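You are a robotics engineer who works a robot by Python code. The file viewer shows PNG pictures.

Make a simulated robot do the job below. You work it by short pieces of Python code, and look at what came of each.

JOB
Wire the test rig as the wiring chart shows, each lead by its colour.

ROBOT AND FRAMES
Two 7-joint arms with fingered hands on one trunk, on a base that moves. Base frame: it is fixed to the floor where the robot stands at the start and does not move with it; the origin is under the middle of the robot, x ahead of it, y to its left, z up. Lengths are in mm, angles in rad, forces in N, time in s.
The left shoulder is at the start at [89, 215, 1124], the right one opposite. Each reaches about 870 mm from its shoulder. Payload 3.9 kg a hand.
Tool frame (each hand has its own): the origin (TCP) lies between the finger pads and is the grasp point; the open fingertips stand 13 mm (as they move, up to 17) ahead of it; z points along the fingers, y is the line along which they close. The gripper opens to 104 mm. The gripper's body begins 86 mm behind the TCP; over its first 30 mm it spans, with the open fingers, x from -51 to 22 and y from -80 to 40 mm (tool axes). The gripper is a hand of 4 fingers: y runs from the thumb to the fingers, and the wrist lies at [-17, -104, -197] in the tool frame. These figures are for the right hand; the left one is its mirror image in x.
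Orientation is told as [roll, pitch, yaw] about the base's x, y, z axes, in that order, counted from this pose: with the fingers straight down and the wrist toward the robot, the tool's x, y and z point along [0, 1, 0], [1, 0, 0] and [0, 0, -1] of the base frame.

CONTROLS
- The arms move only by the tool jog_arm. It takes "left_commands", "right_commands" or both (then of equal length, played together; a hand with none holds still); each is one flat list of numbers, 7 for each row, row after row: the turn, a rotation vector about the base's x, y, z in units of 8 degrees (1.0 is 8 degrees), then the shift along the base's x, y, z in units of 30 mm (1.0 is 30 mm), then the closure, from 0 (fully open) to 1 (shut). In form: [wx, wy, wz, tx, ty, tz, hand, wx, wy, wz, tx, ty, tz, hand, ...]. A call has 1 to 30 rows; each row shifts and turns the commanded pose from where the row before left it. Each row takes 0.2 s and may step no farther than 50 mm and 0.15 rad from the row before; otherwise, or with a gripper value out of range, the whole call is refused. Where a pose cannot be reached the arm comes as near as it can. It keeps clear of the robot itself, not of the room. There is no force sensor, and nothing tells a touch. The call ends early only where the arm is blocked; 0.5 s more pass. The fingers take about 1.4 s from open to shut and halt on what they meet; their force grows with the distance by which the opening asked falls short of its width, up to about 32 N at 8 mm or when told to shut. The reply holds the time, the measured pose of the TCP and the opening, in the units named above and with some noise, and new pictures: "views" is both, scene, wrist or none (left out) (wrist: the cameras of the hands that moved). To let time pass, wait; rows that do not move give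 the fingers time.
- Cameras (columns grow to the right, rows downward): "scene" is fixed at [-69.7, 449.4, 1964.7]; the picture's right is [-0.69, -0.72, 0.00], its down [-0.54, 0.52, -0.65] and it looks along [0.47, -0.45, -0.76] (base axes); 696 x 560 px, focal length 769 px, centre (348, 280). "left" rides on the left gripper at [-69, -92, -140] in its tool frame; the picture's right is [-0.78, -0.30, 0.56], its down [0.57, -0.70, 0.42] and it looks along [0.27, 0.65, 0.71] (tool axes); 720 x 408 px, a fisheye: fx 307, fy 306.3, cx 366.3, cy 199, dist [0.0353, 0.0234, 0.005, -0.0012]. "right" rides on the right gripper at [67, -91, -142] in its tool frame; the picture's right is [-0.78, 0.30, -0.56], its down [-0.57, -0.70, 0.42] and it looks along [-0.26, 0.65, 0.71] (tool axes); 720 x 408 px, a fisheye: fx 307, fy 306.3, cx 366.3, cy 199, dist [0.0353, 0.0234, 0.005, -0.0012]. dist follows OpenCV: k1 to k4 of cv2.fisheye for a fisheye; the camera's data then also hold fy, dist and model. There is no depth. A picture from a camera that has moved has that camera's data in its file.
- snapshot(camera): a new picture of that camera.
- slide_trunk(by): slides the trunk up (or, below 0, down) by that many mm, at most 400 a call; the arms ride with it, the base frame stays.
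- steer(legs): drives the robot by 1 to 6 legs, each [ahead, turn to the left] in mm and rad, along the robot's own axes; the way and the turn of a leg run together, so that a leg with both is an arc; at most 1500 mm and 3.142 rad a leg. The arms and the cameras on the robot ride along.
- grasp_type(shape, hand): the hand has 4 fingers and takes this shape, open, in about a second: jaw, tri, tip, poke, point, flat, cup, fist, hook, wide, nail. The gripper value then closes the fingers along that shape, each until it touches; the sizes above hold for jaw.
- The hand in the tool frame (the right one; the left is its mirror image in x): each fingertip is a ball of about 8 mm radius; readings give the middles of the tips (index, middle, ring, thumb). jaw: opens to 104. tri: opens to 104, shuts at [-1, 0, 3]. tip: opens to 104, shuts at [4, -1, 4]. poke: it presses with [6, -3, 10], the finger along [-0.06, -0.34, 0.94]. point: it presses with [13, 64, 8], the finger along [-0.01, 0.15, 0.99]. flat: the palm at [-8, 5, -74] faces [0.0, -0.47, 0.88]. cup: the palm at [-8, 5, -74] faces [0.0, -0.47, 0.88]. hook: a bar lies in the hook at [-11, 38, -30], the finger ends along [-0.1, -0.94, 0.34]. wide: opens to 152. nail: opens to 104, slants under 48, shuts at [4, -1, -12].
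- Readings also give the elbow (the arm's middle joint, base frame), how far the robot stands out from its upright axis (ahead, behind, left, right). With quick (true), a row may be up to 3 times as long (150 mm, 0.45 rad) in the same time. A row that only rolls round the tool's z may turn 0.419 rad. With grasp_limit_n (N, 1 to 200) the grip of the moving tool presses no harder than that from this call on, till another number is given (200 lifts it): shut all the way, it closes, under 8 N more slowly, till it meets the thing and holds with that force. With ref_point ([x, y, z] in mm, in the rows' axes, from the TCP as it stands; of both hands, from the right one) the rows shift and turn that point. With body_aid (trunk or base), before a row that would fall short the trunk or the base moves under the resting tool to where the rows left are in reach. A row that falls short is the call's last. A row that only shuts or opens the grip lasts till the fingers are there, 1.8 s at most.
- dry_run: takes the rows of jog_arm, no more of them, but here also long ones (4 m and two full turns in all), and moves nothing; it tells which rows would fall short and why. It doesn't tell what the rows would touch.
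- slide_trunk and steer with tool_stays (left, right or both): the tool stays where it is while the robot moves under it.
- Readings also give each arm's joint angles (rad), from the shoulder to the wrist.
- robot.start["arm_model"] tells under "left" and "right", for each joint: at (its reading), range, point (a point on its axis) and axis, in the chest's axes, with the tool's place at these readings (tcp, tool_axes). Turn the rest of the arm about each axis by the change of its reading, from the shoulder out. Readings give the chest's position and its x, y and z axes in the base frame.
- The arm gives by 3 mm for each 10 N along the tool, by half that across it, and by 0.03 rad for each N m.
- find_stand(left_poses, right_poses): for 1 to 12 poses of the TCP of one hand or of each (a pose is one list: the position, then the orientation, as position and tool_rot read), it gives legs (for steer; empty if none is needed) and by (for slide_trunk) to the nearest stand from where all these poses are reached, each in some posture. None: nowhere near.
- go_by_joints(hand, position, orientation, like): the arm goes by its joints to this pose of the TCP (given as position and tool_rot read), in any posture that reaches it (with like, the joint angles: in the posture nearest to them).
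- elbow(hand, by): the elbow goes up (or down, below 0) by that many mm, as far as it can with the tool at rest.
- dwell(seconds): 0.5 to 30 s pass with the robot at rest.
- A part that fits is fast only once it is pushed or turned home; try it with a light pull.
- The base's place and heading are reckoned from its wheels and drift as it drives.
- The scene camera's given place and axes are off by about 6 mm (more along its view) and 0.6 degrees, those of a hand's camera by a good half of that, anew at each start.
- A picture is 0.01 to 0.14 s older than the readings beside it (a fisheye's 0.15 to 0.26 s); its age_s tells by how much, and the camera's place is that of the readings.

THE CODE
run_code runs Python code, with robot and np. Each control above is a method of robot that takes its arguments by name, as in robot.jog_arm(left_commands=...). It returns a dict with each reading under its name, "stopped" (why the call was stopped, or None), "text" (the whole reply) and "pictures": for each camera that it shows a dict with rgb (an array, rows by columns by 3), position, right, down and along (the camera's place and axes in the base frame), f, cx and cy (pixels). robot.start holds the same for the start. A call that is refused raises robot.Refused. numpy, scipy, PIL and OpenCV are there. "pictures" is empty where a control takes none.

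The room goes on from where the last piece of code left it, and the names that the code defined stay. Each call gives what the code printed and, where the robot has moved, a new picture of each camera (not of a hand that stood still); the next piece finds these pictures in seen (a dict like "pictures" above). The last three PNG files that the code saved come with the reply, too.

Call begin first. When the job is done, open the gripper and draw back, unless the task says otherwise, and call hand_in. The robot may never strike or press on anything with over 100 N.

Request:
begin()

```text
The code runs in /workdir/runs/start0.
time: 0.0
left_position: [602.2, -69.4, 1170.0]
left_tool_rot: [0.001, 0.0, -0.001]
left_grip_width: 103.7
left_shape: jaw
left_fingertips: [[-12.4, 59.9, 2.2], [11.0, 60.2, 3.7], [34.3, 59.9, -0.4], [0.4, -59.8, 0.9]]
left_joint angles: [1.963, 0.597, -1.148, 1.086, -1.784, 1.58, -2.241]
left_elbow: [345.0, 236.4, 1258.0]
right_position: [375.5, -477.3, 1161.1]
right_tool_rot: [-0.001, 0.001, -0.002]
right_grip_width: 103.5
right_shape: jaw
right_fingertips: [[12.0, 59.1, 3.4], [-11.3, 59.9, 4.3], [-35.8, 58.8, 0.1], [-0.5, -59.5, 1.0]]
right_joint angles: [0.087, 1.314, 0.958, 2.075, 1.541, -2.011, 0.335]
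right_elbow: [101.4, -507.1, 1049.6]
trunk travel left (down, up): [-550.0, 390.0]
robot x, y, heading: [-0.6, 1.7, 0.0]
stands out: [680.0, 235.0, 307.0, 575.0]
chest position: [0.8, -0.1, 1097.8]
chest axes: [[1.0, 0.0, -0.0002], [0.0, 1.0, 0.0002], [0.0002, -0.0002, 1.0]]
at 0 s; pictures: scene, right, left
```

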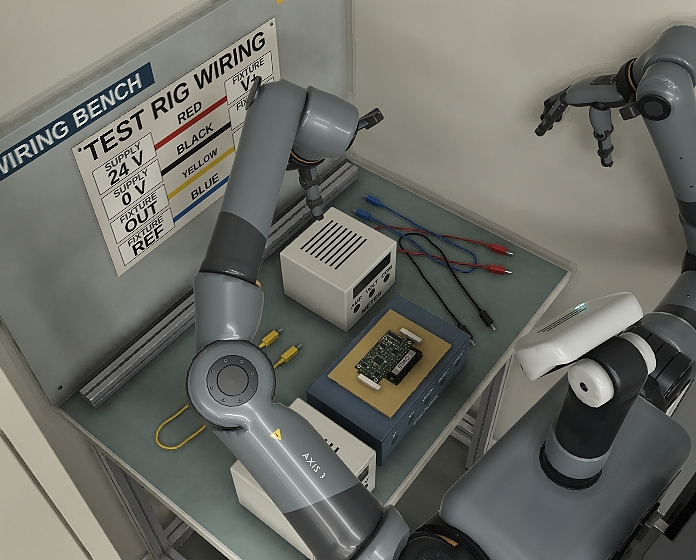

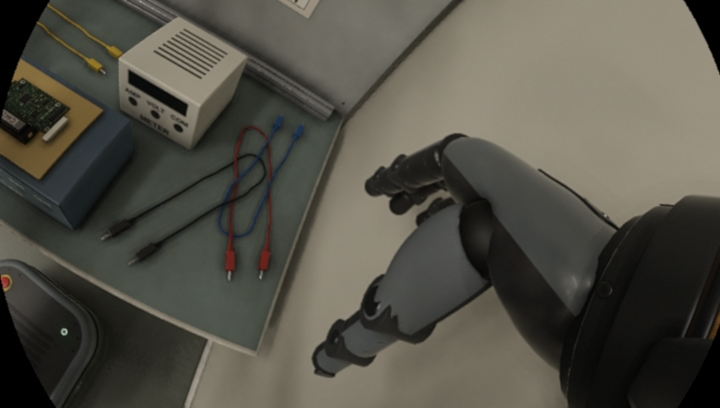

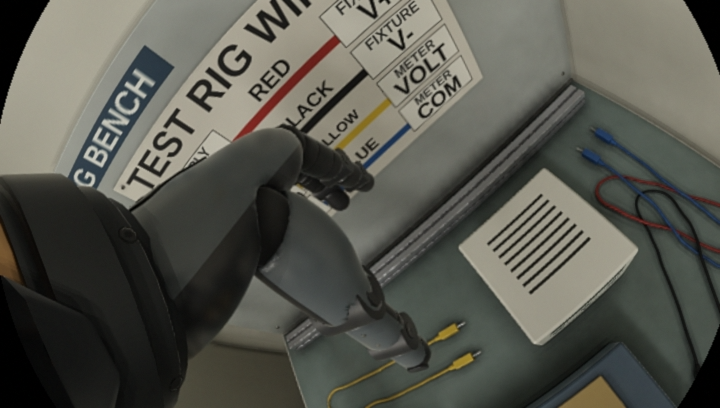

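```python
import json, os
print(robot.start.keys())
for k,v in robot.start.items():
    if k not in('pictures',): print(k, v)
for c,p in robot.start['pictures'].items():
    print(c,{k:(v if k!='rgb' else v.shape) for k,v in p.items()})
print(os.listdir('.'))
from PIL import Image
Image.fromarray(robot.start['pictures']['scene']['rgb']).resize((1392,1120),Image.LANCZOS).save('a.png')
```

```text
dict_keys(['stopped', 'text', 'time', 'left_position', 'left_tool_rot', 'left_grip_width', 'left_shape', 'left_fingertips', 'left_joint angles', 'left_elbow', 'right_position', 'right_tool_rot', 'right_grip_width', 'right_shape', 'right_fingertips', 'right_joint angles', 'right_elbow', 'trunk travel left (down, up)', 'robot x, y, heading', 'stands out', 'chest position', 'chest axes', 'pictures', 'arm_model'])
stopped None
text time: 0.0
left_position: [602.2, -69.4, 1170.0]
left_tool_rot: [0.001, 0.0, -0.001]
left_grip_width: 103.7
left_shape: jaw
left_fingertips: [[-12.4, 59.9, 2.2], [11.0, 60.2, 3.7], [34.3, 59.9, -0.4], [0.4, -59.8, 0.9]]
left_joint angles: [1.963, 0.597, -1.148, 1.086, -1.784, 1.58, -2.241]
left_elbow: [345.0, 236.4, 1258.0]
right_position: [375.5, -477.3, 1161.1]
right_tool_rot: [-0.001, 0.001, -0.002]
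right_grip_width: 103.5
right_shape: jaw
right_fingertips: [[12.0, 59.1, 3.4], [-11.3, 59.9, 4.3], [-35.8, 58.8, 0.1], [-0.5, -59.5, 1.0]]
right_joint angles: [0.087, 1.314, 0.958, 2.075, 1.541, -2.011, 0.335]
right_elbow: [101.4, -507.1, 1049.6]
trunk travel left (down, up): [-550.0, 390.0]
robot x, y, heading: [-0.6, 1.7, 0.0]
stands out: [680.0, 235.0, 307.0, 575.0]
chest position: [0.8, -0.1, 1097.8]
chest axes: [[1.0, 0.0, -0.0002], [0.0, 1.0, 0.0002], [0.0002, -0.0002, 1.0]]
time 0.0
left_position [602.2, -69.4, 1170.0]
left_tool_rot [0.001, 0.0, -0.001]
left_grip_width 103.7
left_shape jaw
left_fingertips [[-12.4, 59.9, 2.2], [11.0, 60.2, 3.7], [34.3, 59.9, -0.4], [0.4, -59.8, 0.9]]
left_joint angles [1.963, 0.597, -1.148, 1.086, -1.784, 1.58, -2.241]
left_elbow [345.0, 236.4, 1258.0]
right_position [375.5, -477.3, 1161.1]
right_tool_rot [-0.001, 0.001, -0.002]
right_grip_width 103.5
right_shape jaw
right_fingertips [[12.0, 59.1, 3.4], [-11.3, 59.9, 4.3], [-35.8, 58.8, 0.1], [-0.5, -59.5, 1.0]]
right_joint angles [0.087, 1.314, 0.958, 2.075, 1.541, -2.011, 0.335]
right_elbow [101.4, -507.1, 1049.6]
trunk travel left (down, up) [-550.0, 390.0]
robot x, y, heading [-0.6, 1.7, 0.0]
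stands out [680.0, 235.0, 307.0, 575.0]
chest position [0.8, -0.1, 1097.8]
chest axes [[1.0, 0.0, -0.0002], [0.0, 1.0, 0.0002], [0.0002, -0.0002, 1.0]]
arm_model {'left': {'at': [1.96437, 0.5969, -1.14912, 1.08577, -1.7839, 1.58022, -2.2417], 'range': [[-1.15192, 2.96706], [-0.40143, 2.56563], [-2.56563, 2.56563], [0.03491, 2.51327], [-2.86234, 2.86234], [-2.00713, 2.00713], [-3.00197, 3.00197]], 'point': [[69.8, 153.7, 0.1], [88.8, 214.8, 27.2], [165.4, 229.7, 65.1], [346.8, 235.3, 159.5], [422.4, 167.9, 209.9], [497.7, -51.8, 269.3], [530.8, -51.8, 225.4]], 'axis': [[0.0, -0.9554, -0.2954], [-0.3836, -0.2728, 0.8823], [-0.8831, -0.1712, -0.4368], [0.4606, -0.1386, -0.8767], [-0.4909, 0.7831, -0.3817], [0.6254, 0.6218, 0.4714], [-0.6019, -0.0001, 0.7985]], 'slides': [False, False, False, False, False, False, False], 'tcp': [602.2, -68.6, 72.8], 'tool_axes': [[-0.0002, 1.0, -0.0001], [1.0, 0.0002, 0.0002], [0.0002, -0.0001, -1.0]]}, 'right': {'at': [0.08674, 1.31441, 0.95819, 2.0745, 1.5413, -2.0101, 0.33441], 'range': [[-1.15192, 2.96706], [-0.40143, 2.56563], [-2.56563, 2.56563], [0.03491, 2.51327], [-2.86234, 2.86234], [-2.00713, 2.00713], [-3.00197, 3.00197]], 'point': [[69.8, -153.4, 0.1], [71.6, -222.8, 0.2], [75.6, -306.7, -21.6], [100.1, -508.2, -47.6], [155.2, -503.7, 51.0], [270.3, -493.0, 261.1], [303.4, -493.0, 217.2]], 'axis': [[0.0, -0.9553, 0.2957], [-0.9962, -0.0256, -0.083], [0.0458, -0.9667, -0.2516], [-0.8574, -0.1673, 0.4867], [0.4268, 0.2973, 0.8541], [0.2621, -0.9445, 0.1978], [0.6019, -0.0002, -0.7986]], 'slides': [False, False, False, False, False, False, False], 'tcp': [374.7, -476.2, 64.6], 'tool_axes': [[0.0, 1.0, -0.0002], [1.0, 0.0, 0.0001], [0.0001, -0.0002, -1.0]]}}
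scene {'position': array([ -69.7,  449.4, 1964.7]), 'right': array([-0.6934, -0.7206,  0.    ]), 'down': array([-0.5447,  0.5241, -0.6547]), 'along': array([ 0.4717, -0.454 , -0.7559]), 'f': 769.3, 'cx': 348.0, 'cy': 280.0, 'age_s': 0.109, 'rgb': (560, 696, 3)}
right {'position': array([ 283.5, -410.4, 1304. ]), 'right': array([ 0.2964, -0.7758,  0.5571]), 'down': array([-0.7018, -0.5726, -0.4239]), 'along': array([ 0.6478, -0.2653, -0.7142]), 'f': 307.0, 'cx': 366.3, 'cy': 199.0, 'fy': 306.3, 'dist': array([ 0.0353,  0.0234,  0.005 , -0.0012]), 'model': 'fisheye', 'age_s': 0.174, 'rgb': (408, 720, 3)}
left {'position': array([ 510.2, -137.9, 1310.1]), 'right': array([-0.2968, -0.7766, -0.5557]), 'down': array([-0.7013,  0.5722, -0.4252]), 'along': array([ 0.6481,  0.2634, -0.7144]), 'f': 307.0, 'cx': 366.3, 'cy': 199.0, 'fy': 306.3, 'dist': array([ 0.0353,  0.0234,  0.005 , -0.0012]), 'model': 'fisheye', 'age_s': 0.189, 'rgb': (408, 720, 3)}
['now.json', '.link', '.new', '.mark', '.shown', 'printed.txt', 'pics']
at 0 s; pictures: a.png
```

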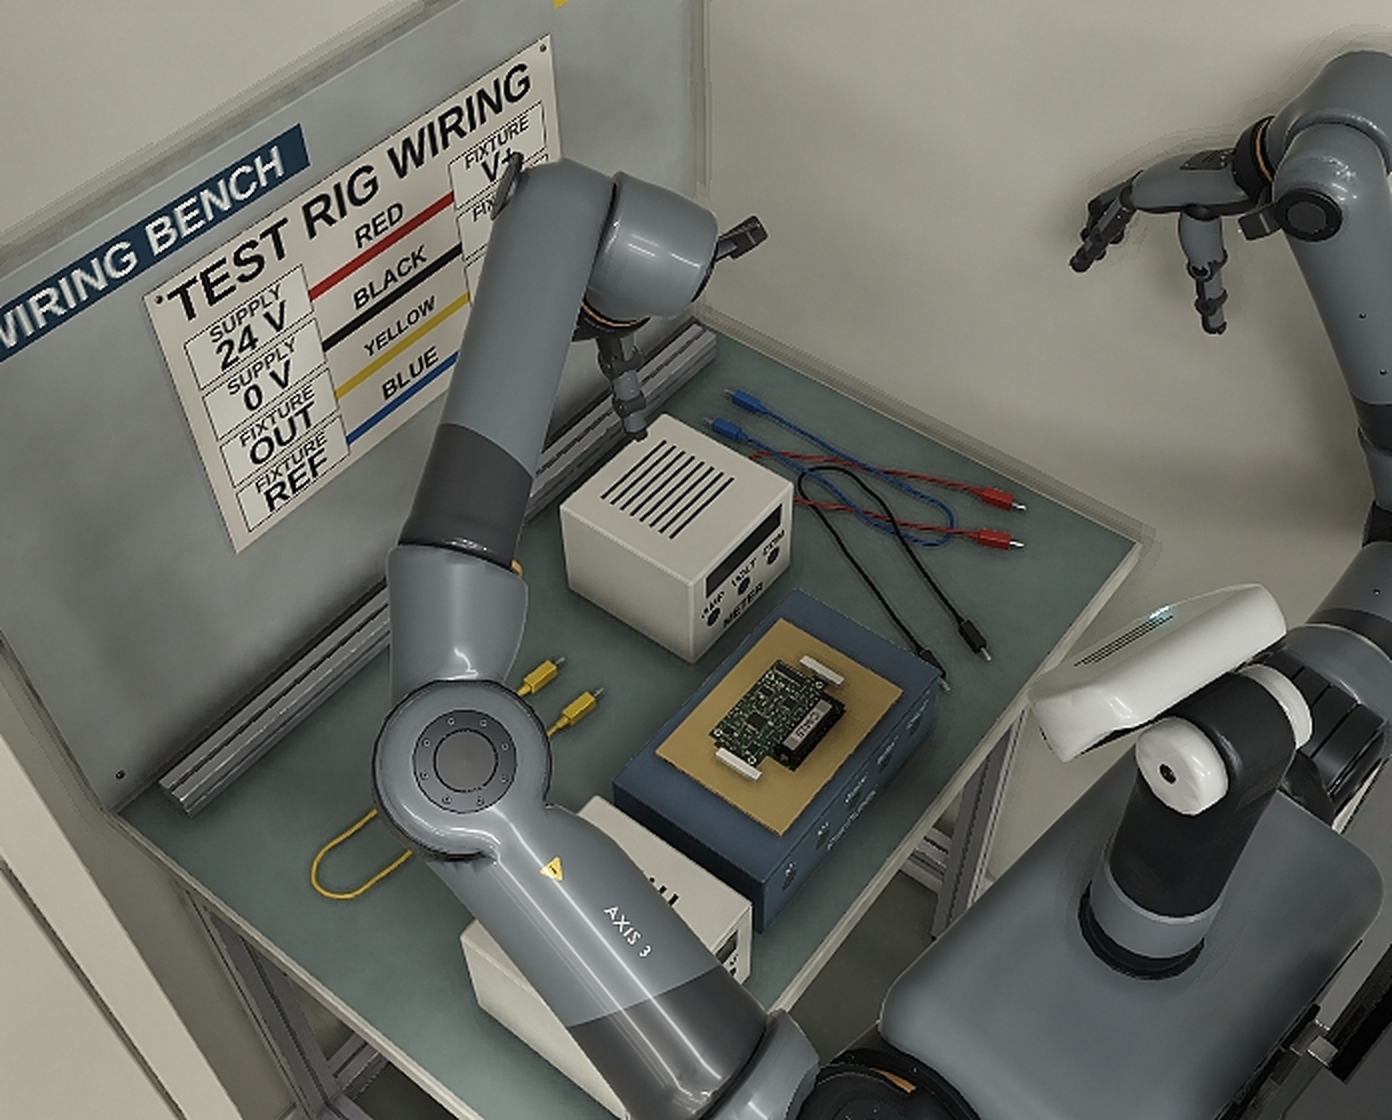

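```python
lib = r'''
import numpy as np, cv2
from PIL import Image, ImageDraw
from scipy.spatial.transform import Rotation as Rot
np.set_printoptions(precision=3, suppress=True, linewidth=160)
R0=np.array([[0,1,0],[1,0,0],[0,0,-1.]]).T
def rpy2R(r): return Rot.from_euler('xyz',r).as_matrix()@R0
def R2rpy(R): return Rot.from_matrix(R@R0.T).as_euler('xyz')
def unit(v):
    v=np.array(v,float); return v/np.linalg.norm(v)
def camR(p):
    M=np.array([p['right'],p['down'],p['along']],float).T
    u,s,vt=np.linalg.svd(M); return u@vt
def ray(p,u,v):
    if 'dist' in p and p.get('model')=='fisheye':
        x=(u-p['cx'])/p['f']; y=(v-p['cy'])/p['fy']; td=np.hypot(x,y); k=p['dist']; t=td
        for i in range(20):
            f=t*(1+k[0]*t**2+k[1]*t**4+k[2]*t**6+k[3]*t**8)-td
            d=1+3*k[0]*t**2+5*k[1]*t**4+7*k[2]*t**6+9*k[3]*t**8
            t-=f/d
        s=np.sin(t)/max(td,1e-9); d=np.array([x*s,y*s,np.cos(t)])
    else:
        d=unit([(u-p['cx'])/p['f'],(v-p['cy'])/p['f'],1])
    return np.array(p['position'],float), camR(p)@d
def proj(p,X):
    X=np.atleast_2d(np.array(X,float)); c=(X-np.array(p['position']))@camR(p)
    if 'dist' in p and p.get('model')=='fisheye':
        r=np.hypot(c[:,0],c[:,1]); t=np.arctan2(r,c[:,2]); k=p['dist']
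        td=t*(1+k[0]*t**2+k[1]*t**4+k[2]*t**6+k[3]*t**8); s=td/np.maximum(r,1e-9)
        o=np.stack([p['cx']+p['f']*c[:,0]*s,p['cy']+p['fy']*c[:,1]*s],1)
    else:
        o=np.stack([p['cx']+p['f']*c[:,0]/c[:,2],p['cy']+p['f']*c[:,1]/c[:,2]],1)
    return o[0] if len(o)==1 else o
def onplane(p,u,v,val,ax=2):
    o,d=ray(p,u,v); return o+d*(val-o[ax])/d[ax]
def tri(*obs):
    A=np.zeros((3,3)); b=np.zeros(3); rs=[]
    for p,u,v in obs:
        o,d=ray(p,u,v); M=np.eye(3)-np.outer(d,d); A+=M; b+=M@o; rs.append((o,M))
    X=np.linalg.solve(A,b)
    return X,[round(float(np.linalg.norm(M@(X-o))),1) for o,M in rs]
def crop(p,u0,v0,u1,v1,s=4,name='a.png',gain=1.0,grid=20,marks=None):
    rgb=p['rgb'] if isinstance(p,dict) else p
    im=Image.fromarray(rgb).crop((u0,v0,u1,v1)).resize((int((u1-u0)*s),int((v1-v0)*s)),Image.BICUBIC)
    if gain!=1: im=Image.fromarray((255*(np.array(im)/255.)**(1/gain)).astype(np.uint8))
    d=ImageDraw.Draw(im)
    if grid:
        for u in range((u0//grid+1)*grid,u1,grid):
            x=(u-u0+.5)*s; d.line([x,0,x,8],fill=(255,255,0)); d.text((x+2,8),str(u),fill=(255,255,0))
        for v in range((v0//grid+1)*grid,v1,grid):
            y=(v-v0+.5)*s; d.line([0,y,8,y],fill=(255,255,0)); d.text((10,y-4),str(v),fill=(255,255,0))
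    if marks is not None:
        for m in np.atleast_2d(marks):
            x=(m[0]-u0+.5)*s; y=(m[1]-v0+.5)*s
            d.line([x-5,y,x+5,y],fill=(0,255,0)); d.line([x,y-5,x,y+5],fill=(0,255,0))
    if name: im.save(name)
    return im
'''
open('lib.py','w').write(lib); exec(lib)
S0=robot.start['pictures']
s,r,l=S0['scene'],S0['right'],S0['left']
print('meter top front-right',tri((s,396,241),(r,200,106),(l,638,249)))
print('meter top front-left',tri((s,346,290),(r,120,59),(l,538,344)))
print('meter top back-right',tri((s,332,208),(r,247,55),(l,545,168)))
print('red plug1',tri((s,512,254),(r,261,279)))
print('red plug2',tri((s,510,272),(r,229,281)))
print('black',tri((s,494,329),(r,129,264)))
print('blue',tri((s,363,196),(r,303,123),(l,590,128)))
print('yellow',tri((s,282,331),(l,466,323)))
print('yellow',tri((s,301,345),(l,482,352),(r,105,73)))
print('table corner',tri((s,571,271),(r,256,353)))
print('fixture top FR',tri((s,470,337),(r,62,206)))
crop(r,0,0,360,408,3,'a.png',1.3)
crop(l,360,0,720,408,3,'b.png',1.3)
```

```text
meter top front-right (array([ 546.538, -261.586,  975.562]), [8.3, 6.1, 5.3])
meter top front-left (array([ 526.392, -123.083,  976.113]), [6.3, 5.3, 3.2])
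meter top back-right (array([ 687.456, -240.316,  975.381]), [6.6, 3.7, 3.7])
red plug1 (array([ 427.169, -466.778,  889.206]), [4.5, 4.5])
red plug2 (array([ 401.501, -429.952,  886.993]), [5.3, 5.3])
black (array([ 343.274, -308.847,  880.011]), [2.4, 2.4])
blue (array([ 750.788, -381.602,  867.917]), [9.6, 4.8, 7.0])
yellow (array([605.919, -40.362, 870.966]), [1.9, 1.9])
yellow (array([557.976, -43.647, 869.379]), [3.7, 1.2, 2.9])
table corner (array([ 327.564, -506.369,  895.22 ]), [1.3, 1.3])
fixture top FR (array([ 336.828, -221.821,  944.897]), [0.9, 0.9])
at 0 s; pictures: a.png, b.png
```

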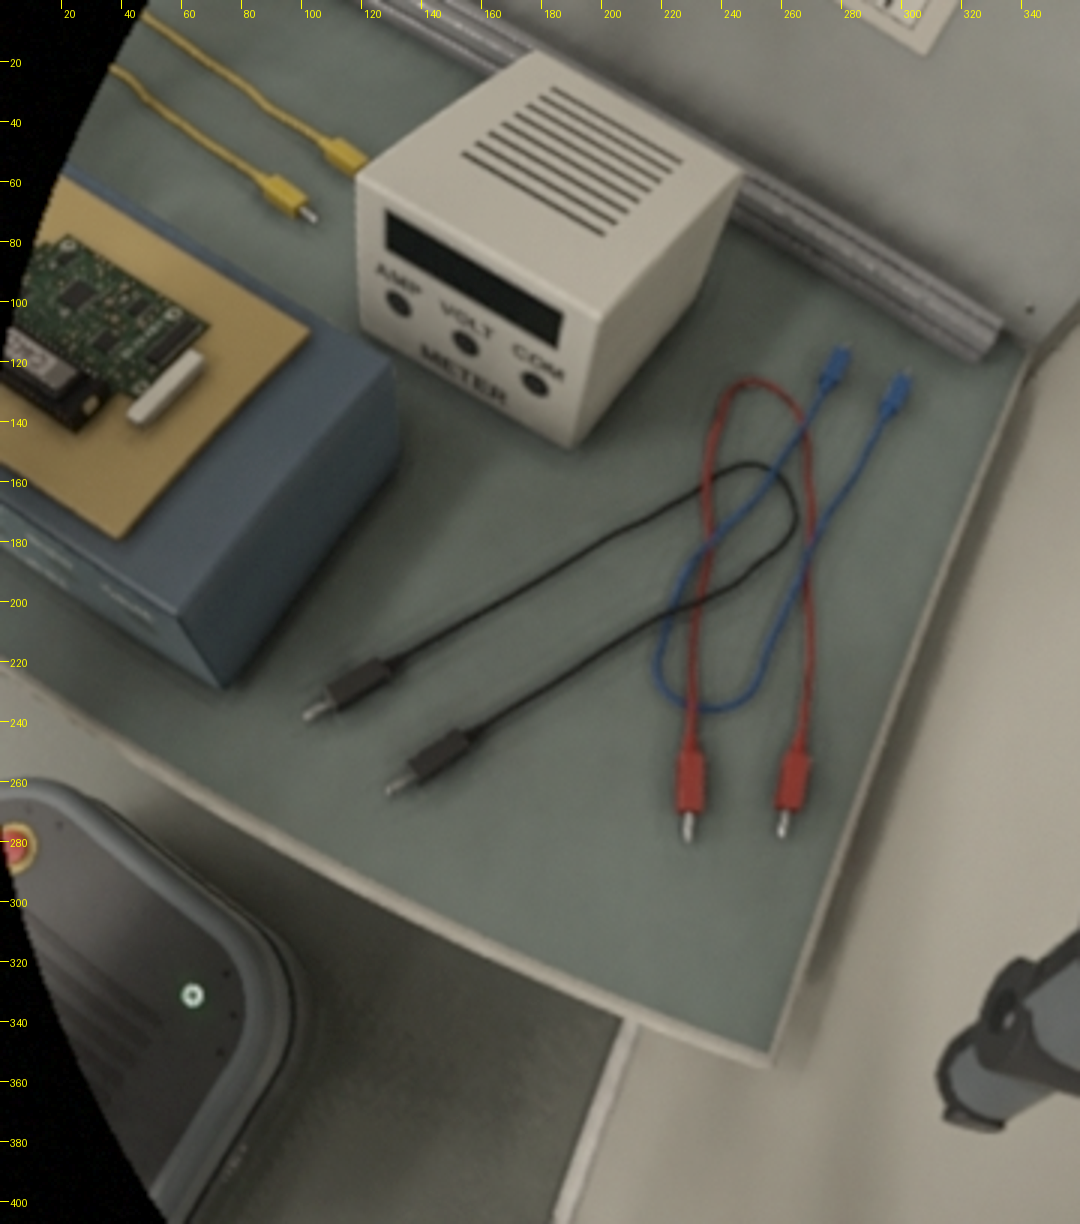

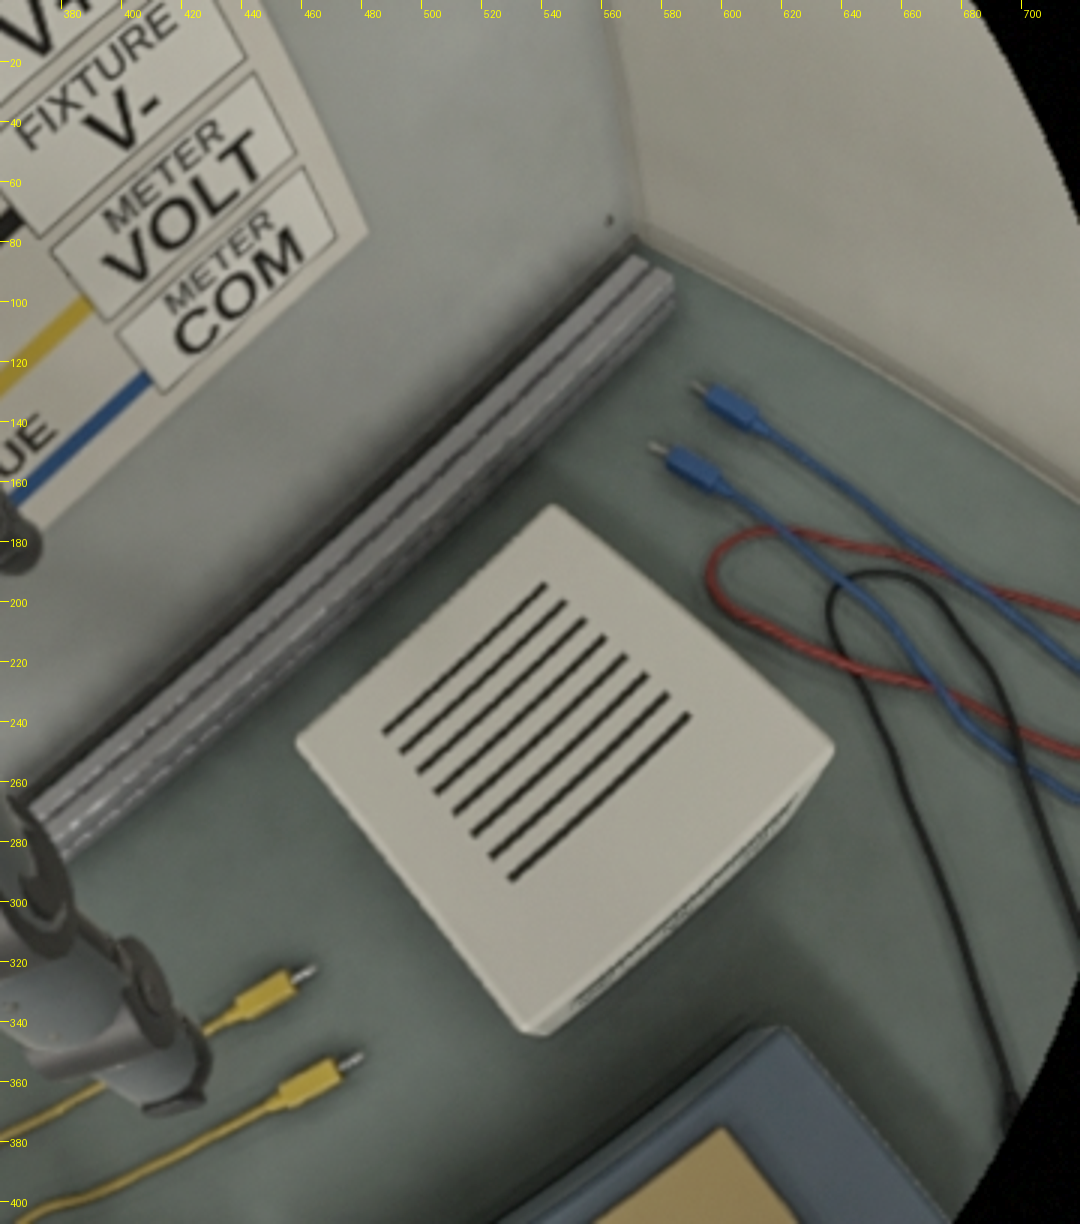

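```python
for n,uv in dict(BL=(58,406),FR=(571,271),BR=(352,163),front=(385,507),left=(240,547),fixFLb=(381,464),fixFRb=(466,366),fixBLb=(310,410),supFRb=(375,487),metFLb=(346,330),metFRb=(394,284),metBLb=(284,292),supBLb=(240,503),yloop=(160,445)).items():
    print(n,onplane(s,*uv,865))
for n,uv in dict(fixFL=(381,441),fixFR=(470,337),fixBL=(306,390),fixBR=(399,295)).items(): print(n,onplane(s,*uv,940))
lib2 = r'''
AM=robot.start['arm_model']
def fk(h,q,full=False):
    m=AM[h]; R=np.eye(3); t=np.zeros(3); pts=[]; axs=[]
    for i in range(7):
        p=np.array(m['point'][i]); a=unit(m['axis'][i])
        pts.append(R@p+t); axs.append(R@a)
        Ri=Rot.from_rotvec(a*(q[i]-m['at'][i])).as_matrix()
        t=t+R@(p-Ri@p); R=R@Ri
    P=R@np.array(m['tcp'])+t; T=R@np.array(m['tool_axes']).T
    if full: return P,T,np.array(pts),np.array(axs)
    return P,T
def ik(h,P,T,q0,iters=80,mar=0.03):
    rg=np.array(AM[h]['range']); q=np.array(q0,float)
    for i in range(iters):
        p,R,pts,axs=fk(h,q,True)
        e=np.r_[(P-p)/300,Rot.from_matrix(T@R.T).as_rotvec()]
        if np.linalg.norm(e)<1e-3: break
        J=np.vstack([np.cross(axs,p-pts).T/300,axs.T])
        free=np.ones(7,bool)
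        for k in range(3):
            Jf=J*free
            dq=Jf.T@np.linalg.solve(Jf@Jf.T+0.002*np.eye(6),e)
            bad=((q<=rg[:,0]+mar+1e-6)&(dq<0))|((q>=rg[:,1]-mar-1e-6)&(dq>0))
            if not bad.any(): break
            free&=~bad
        dq*=min(1,0.4/max(np.abs(dq).max(),1e-9))
        q=np.clip(q+dq,rg[:,0]+mar,rg[:,1]-mar)
    return q,np.linalg.norm(e)
def margin(h,q):
    rg=np.array(AM[h]['range']); return np.minimum(q-rg[:,0],rg[:,1]-q).min()
ST={'last':robot.start}
def upd(r):
    ST['last']=r
    if r.get('stopped'): print('STOPPED:',r['stopped'])
    return r
def pose(h,r=None):
    r=r or ST['last']; return np.array(r[h+'_position'],float),rpy2R(r[h+'_tool_rot'])
def chest(r=None):
    r=r or ST['last']; return np.array(r['chest position'],float),np.array(r['chest axes']).T
def show(r=None):
    r=r or ST['last']
    for h in('left','right'):
        print(h,r[h+'_position'],r[h+'_tool_rot'],'w',r[h+'_grip_width'],r[h+'_shape'],'q',r[h+'_joint angles'],'elb',r[h+'_elbow'])
    print('t',r['time'],'base',r['robot x, y, heading'],'chest',r['chest position'])
'''
open('lib2.py','w').write(lib2); exec(lib2)
r_=upd(robot.grasp_type(shape='nail',hand='right')); print(r_['text'])
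```

```text
BL [750.674 326.446 865.   ]
FR [ 337.576 -533.83   865.   ]
BR [ 853.461 -451.089  865.   ]
front [252.022  62.415 865.   ]
left [355.389 258.219 865.   ]
fixFLb [305.961  16.105 865.   ]
fixFRb [ 334.169 -221.646  865.   ]
fixBLb [455.618  30.836 865.   ]
supFRb [285.239  50.323 865.   ]
metFLb [ 533.736 -126.363  865.   ]
metFRb [ 549.361 -266.553  865.   ]
metBLb [ 678.041 -104.467  865.   ]
supBLb [408.448 215.79  865.   ]
yloop [573.628 246.381 865.   ]
fixFL [306.703  18.823 940.   ]
fixFR [ 339.735 -225.005  940.   ]
fixBL [451.028  39.652 940.   ]
fixBR [ 483.725 -205.853  940.   ]
time: 0.9
left_position: [602.2, -69.4, 1170.0]
left_tool_rot: [0.001, 0.0, -0.001]
left_grip_width: 103.7
left_shape: jaw
left_fingertips: [[-12.4, 59.9, 2.2], [11.0, 60.2, 3.7], [34.3, 59.9, -0.4], [0.4, -59.8, 0.9]]
left_joint angles: [1.963, 0.597, -1.148, 1.086, -1.784, 1.58, -2.241]
left_elbow: [345.0, 236.4, 1258.0]
right_position: [375.4, -477.3, 1161.1]
right_tool_rot: [-0.001, 0.001, -0.002]
right_grip_width: 98.0
right_shape: nail
right_fingertips: [[12.1, 57.9, 2.9], [-11.1, -2.6, -41.1], [-29.8, -6.5, -51.3], [-0.5, -59.5, 1.0]]
right_joint angles: [0.087, 1.314, 0.958, 2.075, 1.541, -2.011, 0.335]
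right_elbow: [101.4, -507.1, 1049.6]
trunk travel left (down, up): [-550.0, 390.0]
robot x, y, heading: [-0.6, 1.7, 0.0]
stands out: [680.0, 235.0, 307.0, 575.0]
chest position: [0.7, -0.1, 1097.8]
chest axes: [[1.0, 0.0, -0.0001], [0.0, 1.0, 0.0002], [0.0001, -0.0002, 1.0]]
at 1 s; pictures: scene, right
```

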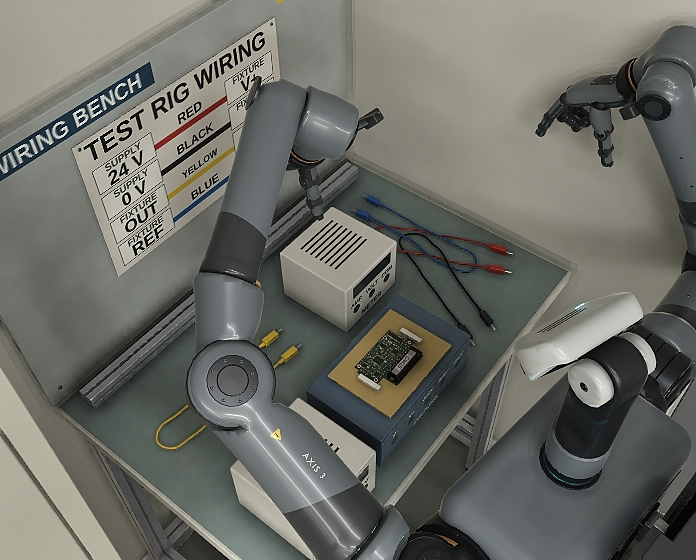

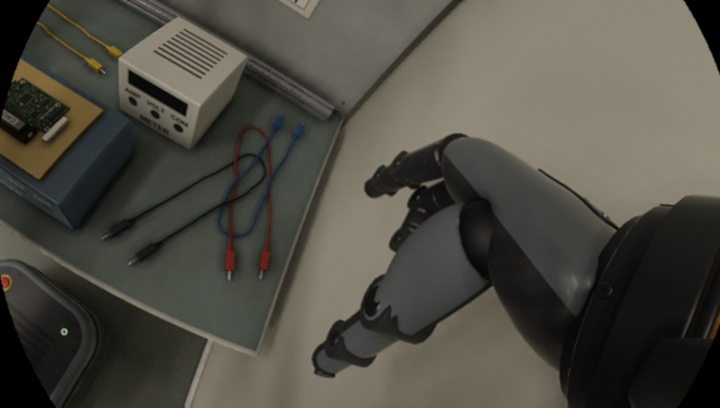

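```python
lib3 = r'''
import pickle, os
CMD={}; GRIP={'left':0.0,'right':0.0}
PICS=[]
def sync(h=None):
    for k in ([h] if h else ['left','right']): CMD[k]=pose(k)
def Rz(a): return Rot.from_euler('z',a).as_matrix()
def Rax(ax,a): return Rot.from_rotvec(unit(ax)*a).as_matrix()
def mkrows(P0,T0,P,T,g,step,rstep,n=None):
    d=np.array(P,float)-P0; w=Rot.from_matrix(T@T0.T).as_rotvec()
    if n is None: n=int(max(1,np.ceil(np.linalg.norm(d)/step-1e-6),np.ceil(np.linalg.norm(w)/rstep-1e-6)))
    return [list(w/n/np.radians(8))+list(d/n/30)+[g] for i in range(n)]
def path_rows(h,wps,step=35,rstep=0.12):
    P0,T0=CMD[h]; rows=[]
    for P,T in wps:
        P=P0 if P is None else np.array(P,float); T=T0 if T is None else T
        rows+=mkrows(P0,T0,P,T,GRIP[h],step,rstep); P0,T0=P,T
    return rows,(P0,T0)
def flat(rows): return [float(x) for r in rows for x in r]
def dry(h,wps,step=140,rstep=0.45):
    rows,_=path_rows(h,wps,step,rstep)
    r=robot.dry_run(**{h+'_commands':flat(rows)}); print('dry:',r['text'][:600]); return r
def go(h,wps,step=35,rstep=0.12,quiet=False,**kw):
    rows,end=path_rows(h,wps,step,rstep)
    for i in range(0,len(rows),30):
        r=upd(robot.jog_arm(**{h+'_commands':flat(rows[i:i+30])},**kw))
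        if r.get('stopped'):
            print(r['text'][:500]); sync(h); return False
    CMD[h]=end
    P,T=pose(h); e=P-end[0]; er=Rot.from_matrix(T@end[1].T).as_rotvec()
    if not quiet or np.linalg.norm(e)>3: print(h,'at',P,'err',e,'rerr',er,'w',r[h+'_grip_width'],'q',r[h+'_joint angles'])
    if np.linalg.norm(e)>6 or np.linalg.norm(er)>0.06: print(r['text'][:500]); return False
    return True
def mv(h,P=None,T=None,**kw): return go(h,[(P,T)],**kw)
def rel(h,d,**kw): return mv(h,CMD[h][0]+np.array(d,float),None,**kw)
def grip(h,g,n=1,**kw):
    GRIP[h]=float(g); r=upd(robot.jog_arm(**{h+'_commands':[0,0,0,0,0,0,float(g)]*n},**kw))
    print(h,'grip',g,'w',r[h+'_grip_width'],'tips',r[h+'_fingertips']); return r
def snap(c,wait=False):
    if wait: upd(robot.dwell(seconds=0.5))
    r=robot.snapshot(camera=c); p=dict(r['pictures'][c]); p['cam']=c
    if 'left_position' in r: ST['last']=r
    rr=ST['last']
    for h in('left','right'): p[h+'_pose']=pose(h,rr); p[h+'_tips']=np.array(rr[h+'_fingertips']); p[h+'_q']=rr[h+'_joint angles']
    p['base']=rr['robot x, y, heading']; p['id']=len(PICS); PICS.append(p)
    return p
def save(p,name='a.png',s=2,gain=1.0,marks=None):
    H,W=p['rgb'].shape[:2]; crop(p,0,0,W,H,s,name,gain,grid=40,marks=marks)
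def camtool(h):
    p=robot.start['pictures'][h]; P,T=pose(h,robot.start)
    return T.T@(np.array(p['position'])-P), T.T@camR(p)
'''
open('lib3.py','w').write(lib3); exec(lib3)
sync()
print(camtool('right'),camtool('left'))
T=rpy2R([0,0,0.5])
dry('right',[([520,-440,980],T)])
mv('right',[520,-440,980],T)
p=snap('right',True); print({k:v for k,v in p.items() if k!='rgb'})
save(p,'a.png',2,1.2)
```

```text
(array([  66.573,  -92.276, -142.874]), array([[-0.776, -0.574, -0.263],
       [ 0.297, -0.7  ,  0.649],
       [-0.557,  0.425,  0.714]])) (array([ -68.452,  -91.931, -140.169]), array([[-0.777,  0.571,  0.263],
       [-0.296, -0.702,  0.648],
       [ 0.555,  0.426,  0.715]]))
dry: every row is in reach
right fingertips at the last pose, as now bent (base frame): [[565.0, -401.0, 978.0], [522.0, -450.0, 1022.0], [528.0, -469.0, 1032.0], [467.0, -468.0, 980.0]]
STOPPED: stopped in row 7 (right hand): the arm was blocked; the commanded pose is now the measured one
time: 3.7
left_position: [603.5, -67.4, 1170.1]
left_tool_rot: [0.001, 0.0, -0.001]
left_grip_width: 103.7
left_shape: jaw
left_fingertips: [[-12.4, 59.9, 2.2], [11.0, 60.2, 3.7], [34.3, 59.9, -0.4], [0.4, -59.8, 0.9]]
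left_joint angles: [1.965, 0.595, -1.15, 1.084, -1.784, 1.58, -2.243]
left_elbow: [349.3, 235.0, 1256.7]
right_position: [496.1, -429.7, 1007.8]
right_tool_rot: [-0.007, 0.005, 0.441]
right_grip_width: 98.1
right_shape: nail
right_fingertips: [[12.1, 57.9, 2.9], [-11.5, -3.5, -44.
{'position': array([ 385.8, -405.4, 1148.9]), 'right': array([ 0.599, -0.57 ,  0.562]), 'down': array([-0.391, -0.821, -0.416]), 'along': array([ 0.698,  0.03 , -0.715]), 'f': 307.0, 'cx': 366.3, 'cy': 199.0, 'fy': 306.3, 'dist': array([ 0.035,  0.023,  0.005, -0.001]), 'model': 'fisheye', 'age_s': 0.188, 'cam': 'right', 'left_pose': (array([ 603.4,  -67.2, 1170.3]), array([[ 0.001,  1.   ,  0.   ],
       [ 1.   , -0.001,  0.001],
       [ 0.001,  0.   , -1.   ]])), 'left_tips': array([[-12.4,  59.9,   2.2],
       [ 11. ,  60.2,   3.7],
       [ 34.3,  59.9,  -0.4],
       [  0.4, -59.8,   0.9]]), 'left_q': [1.965, 0.595, -1.148, 1.084, -1.784, 1.58, -2.243], 'right_pose': (array([ 496. , -429.6, 1007.8]), array([[-0.427,  0.904, -0.002],
       [ 0.904,  0.427, -0.008],
       [-0.007, -0.005, -1.   ]])), 'right_tips': array([[ 12.1,  57.9,   2.9],
       [-11.5,  -3.5, -44.9],
       [-30.2,  -6.8, -53.8],
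       [ -0.5, -59.5,   1. ]]), 'right_q': [0.045, 1.279, 0.449, 1.997, 1.531, -1.492, -0.079], 'base': [-0.6, 1.7, 0.0], 'id': 0}
at 4 s; pictures: scene, right, a.png
```

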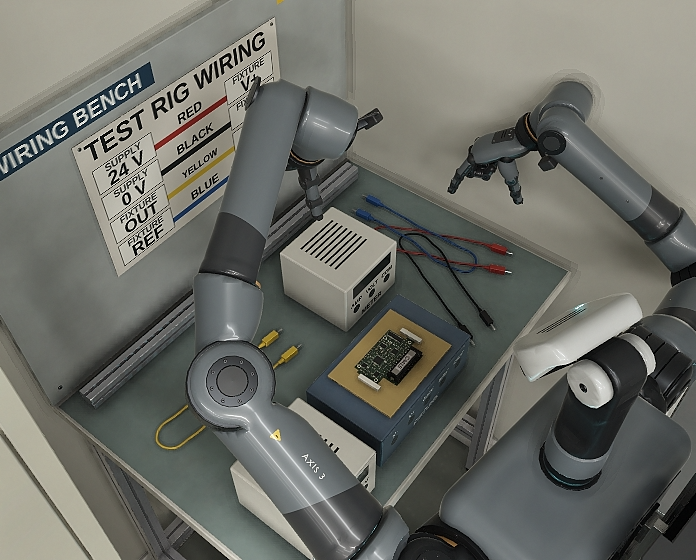

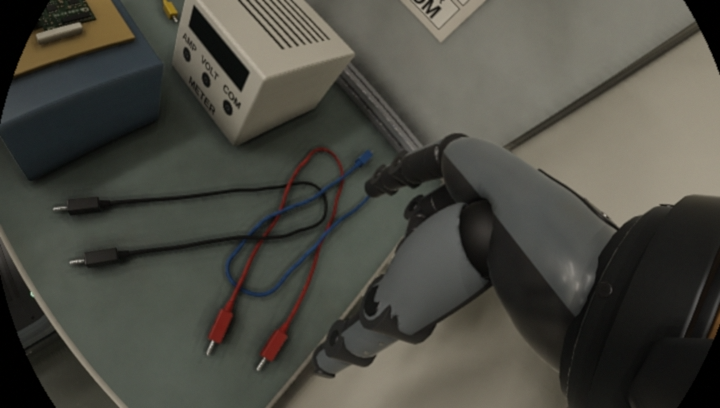

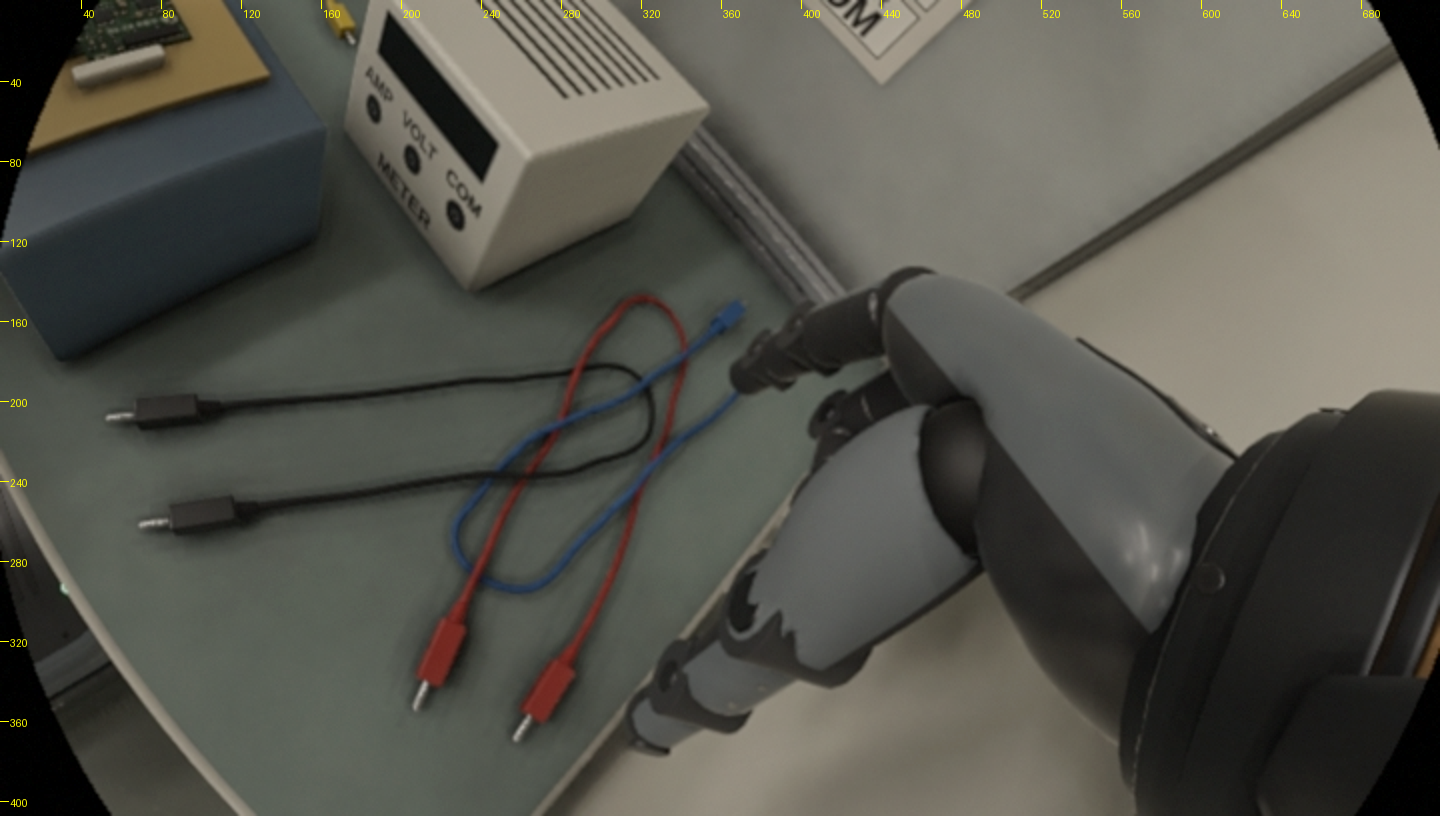

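```python
show()
q=ST['last']['right_joint angles']; C,CR=chest()
P,T,pts,axs=fk('right',q,True); print(pts@CR.T+C)
nB=np.array([np.cos(.14),np.sin(.14),0]); tB=np.array([-np.sin(.14),np.cos(.14),0])
print('t of joints',(pts@CR.T+C)@tB)
for uv in [(203,345),(186,405),(208,340),(193,405)]:
    X=onplane(r,*uv,0); print('baseboard',uv,X,X@nB,X@tB)
for uv in [(175,560),(130,500),(60,420)]:
    X=onplane(s,*uv,0); print('left',uv,X,X@nB,X@tB)
rel('right',[-10,70,40],step=20)
crop(s,0,280,300,560,4,'a.png',1.3)
crop(robot.start['pictures']['left'],0,0,720,408,2,'b.png',1.2)
```

```text
left [603.4, -67.2, 1170.3] [0.001, 0.0, -0.001] w 103.7 jaw q [1.965, 0.595, -1.148, 1.084, -1.784, 1.58, -2.243] elb [349.3, 235.0, 1256.7]
right [496.0, -429.6, 1007.8] [-0.007, 0.005, 0.441] w 98.1 nail q [0.045, 1.279, 0.449, 1.997, 1.531, -1.492, -0.079] elb [105.4, -505.3, 1029.7]
t 4.2 base [-0.6, 1.7, 0.0] chest [-0.4, 1.2, 1096.9]
[[  69.431 -152.186 1097.092]
 [  70.391 -221.603 1097.179]
 [  72.616 -304.724 1072.352]
 [ 104.049 -501.996 1027.92 ]
 [ 202.214 -497.259 1083.772]
 [ 409.06  -486.41  1204.608]
 [ 438.946 -472.637 1160.564]]
t of joints [-160.386 -229.257 -311.875 -511.604 -520.611 -538.732 -529.264]
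baseboard (203, 345) [ 353.449 -511.93     0.   ] 278.5549097625986 -556.2425713325438
baseboard (186, 405) [ 119.41  -560.757    0.   ] 39.99161499819345 -571.9334697585876
baseboard (208, 340) [ 380.483 -519.609    0.   ] 304.2524523061615 -567.6192423980467
baseboard (193, 405) [ 131.232 -583.858    0.   ] 48.47460765625389 -596.4578193146618
left (175, 560) [778.888 249.458   0.   ] 806.0776923048792 138.3291825755551
left (130, 500) [997.818 241.285   0.   ] 1021.725034808759 99.6852055676157
left (60, 420) [1349.704  249.933    0.   ] 1371.374513107359 59.14534893302984
STOPPED: stopped in row 5 (right hand): the arm was blocked; the commanded pose is now the measured one
time: 5.6
left_position: [600.2, -65.4, 1170.4]
left_tool_rot: [-0.001, -0.001, -0.001]
left_grip_width: 103.7
left_shape: jaw
left_fingertips: [[-12.4, 59.9, 2.2], [11.0, 60.2, 3.7], [34.3, 59.9, -0.4], [0.4, -59.8, 0.9]]
left_joint angles: [1.963, 0.595, -1.15, 1.084, -1.784, 1.58, -2.243]
left_elbow: [348.6, 236.2, 1258.1]
right_position: [487.3, -381.3, 1034.3]
right_tool_rot: [-0.013, 0.007, 0.44]
right_grip_width: 98.1
right_shape: nail
right_fingertips: [[12.1, 57.9, 2.9], [-11.5, -3.5, -
at 6 s; pictures: scene, right, a.png, b.png
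```

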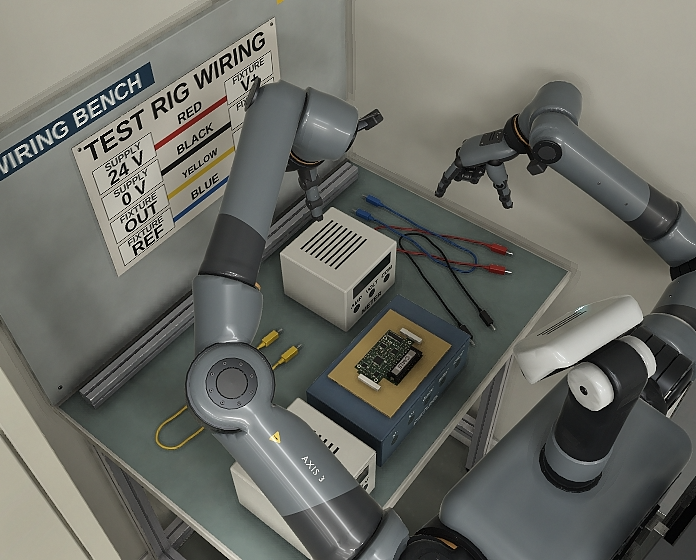

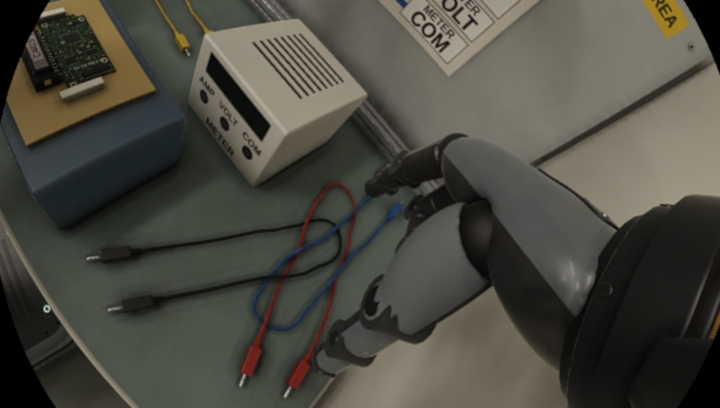

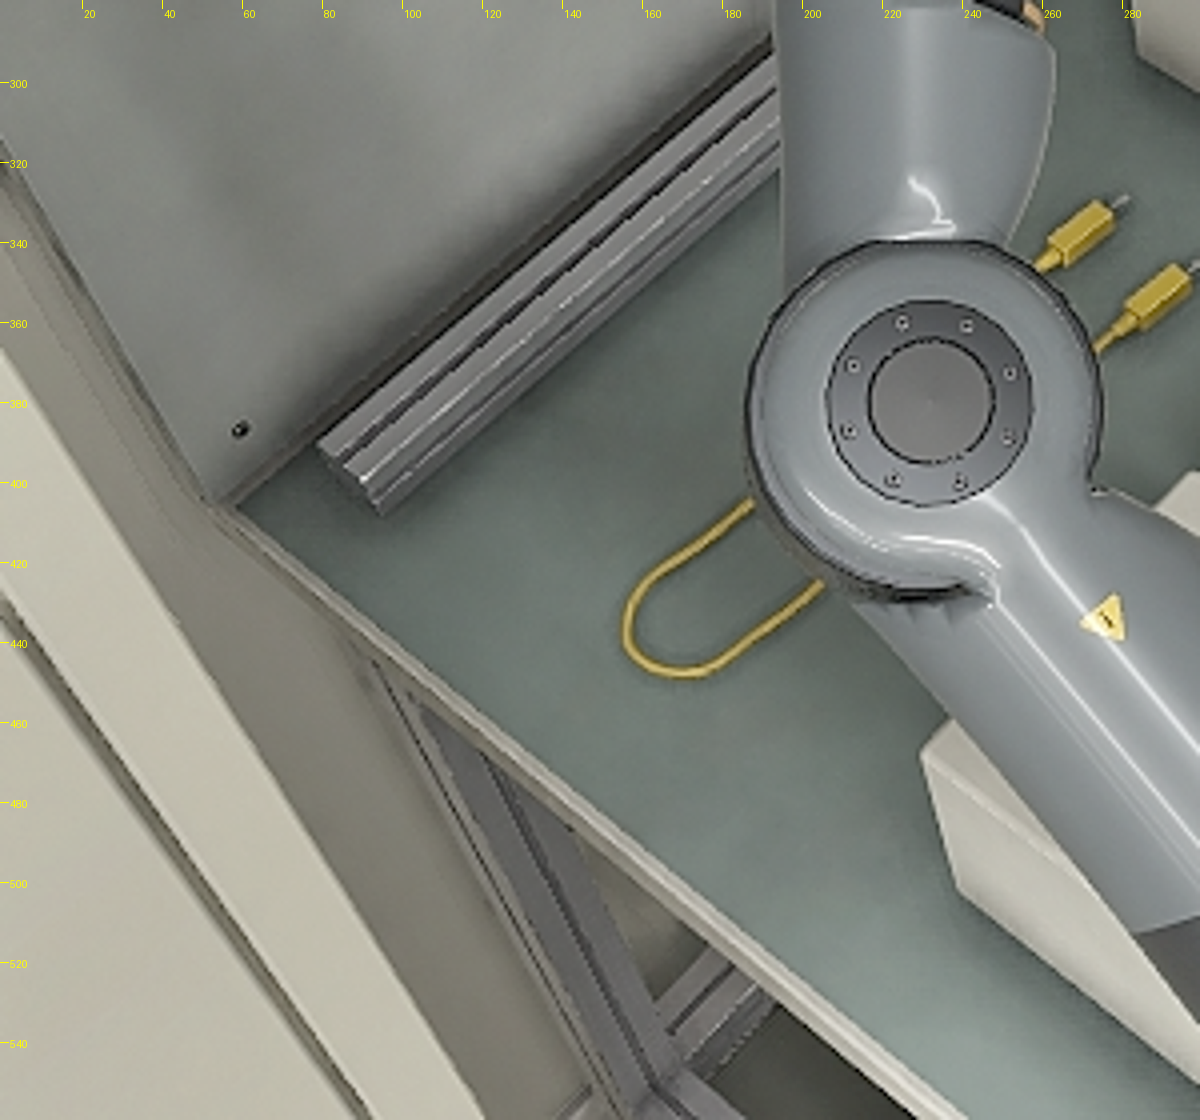

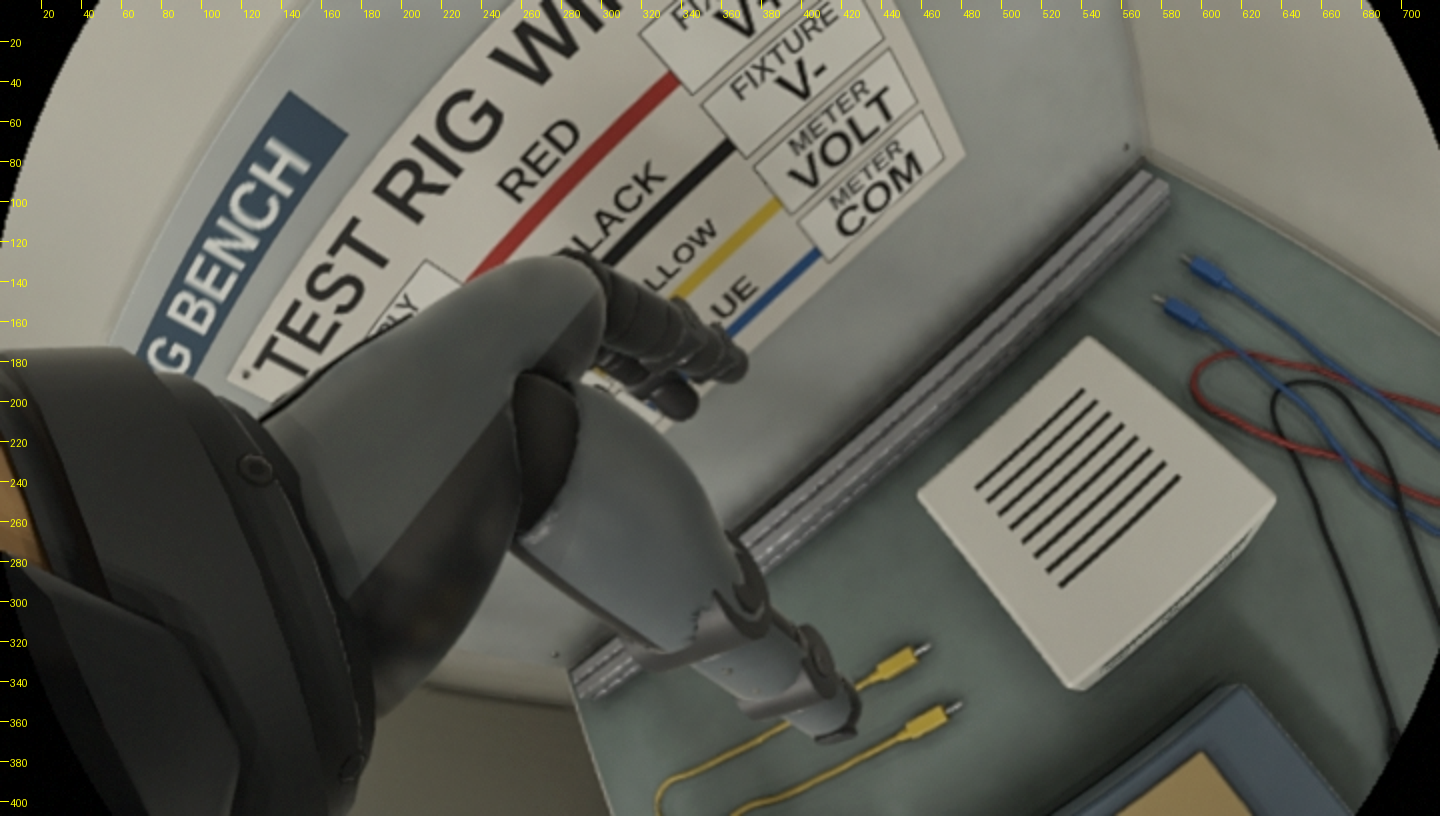

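```python
print(ST['last']['text'])
q=ST['last']['right_joint angles']; C,CR=chest()
P,T,pts,axs=fk('right',q,True); print(pts@CR.T+C, P@CR.T+C)
print('t of joints',(pts@CR.T+C)@tB)
crop(seen['scene'],450,0,696,400,3,'a.png',1.2)
crop(s,450,0,696,400,3,'b.png',1.2)
crop(PICS[0],0,0,720,408,1,None)
crop(r,100,280,300,408,5,'c.png',1.3)
```

```text
time: 5.6
left_position: [600.2, -65.4, 1170.4]
left_tool_rot: [-0.001, -0.001, -0.001]
left_grip_width: 103.7
left_shape: jaw
left_fingertips: [[-12.4, 59.9, 2.2], [11.0, 60.2, 3.7], [34.3, 59.9, -0.4], [0.4, -59.8, 0.9]]
left_joint angles: [1.963, 0.595, -1.15, 1.084, -1.784, 1.58, -2.243]
left_elbow: [348.6, 236.2, 1258.1]
right_position: [487.3, -381.3, 1034.3]
right_tool_rot: [-0.013, 0.007, 0.44]
right_grip_width: 98.1
right_shape: nail
right_fingertips: [[12.1, 57.9, 2.9], [-11.5, -3.5, -44.9], [-30.2, -6.8, -53.8], [-0.5, -59.5, 1.0]]
right_joint angles: [0.096, 1.319, 0.433, 2.103, 1.552, -1.511, 0.068]
right_elbow: [112.0, -505.7, 1042.0]
right joints allow a turn about the tool's z of: [1.745, -1.571]
trunk travel left (down, up): [-550.0, 390.0]
robot x, y, heading: [-0.6, 1.7, 0.0]
stands out: [678.0, 235.0, 310.0, 575.0]
chest position: [-0.2, 3.4, 1097.6]
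chest axes: [[1.0, -0.0003, 0.0015], [0.0003, 1.0, -0.0025], [-0.0015, 0.0025, 1.0]]
stopped in row 5 (right hand): the arm was blocked; the commanded pose is now the measured one
[[  69.554 -150.021 1098.188]
 [  71.522 -219.416 1098.481]
 [  75.919 -303.459 1077.319]
 [ 111.964 -501.869 1042.486]
 [ 205.182 -481.589 1103.128]
 [ 401.961 -437.444 1232.873]
 [ 431.905 -423.947 1188.782]] [ 489.238 -380.503 1035.555]
t of joints [-158.259 -227.249 -311.084 -512.582 -505.509 -489.255 -480.068]
at 6 s; pictures: a.png, b.png, c.png
```

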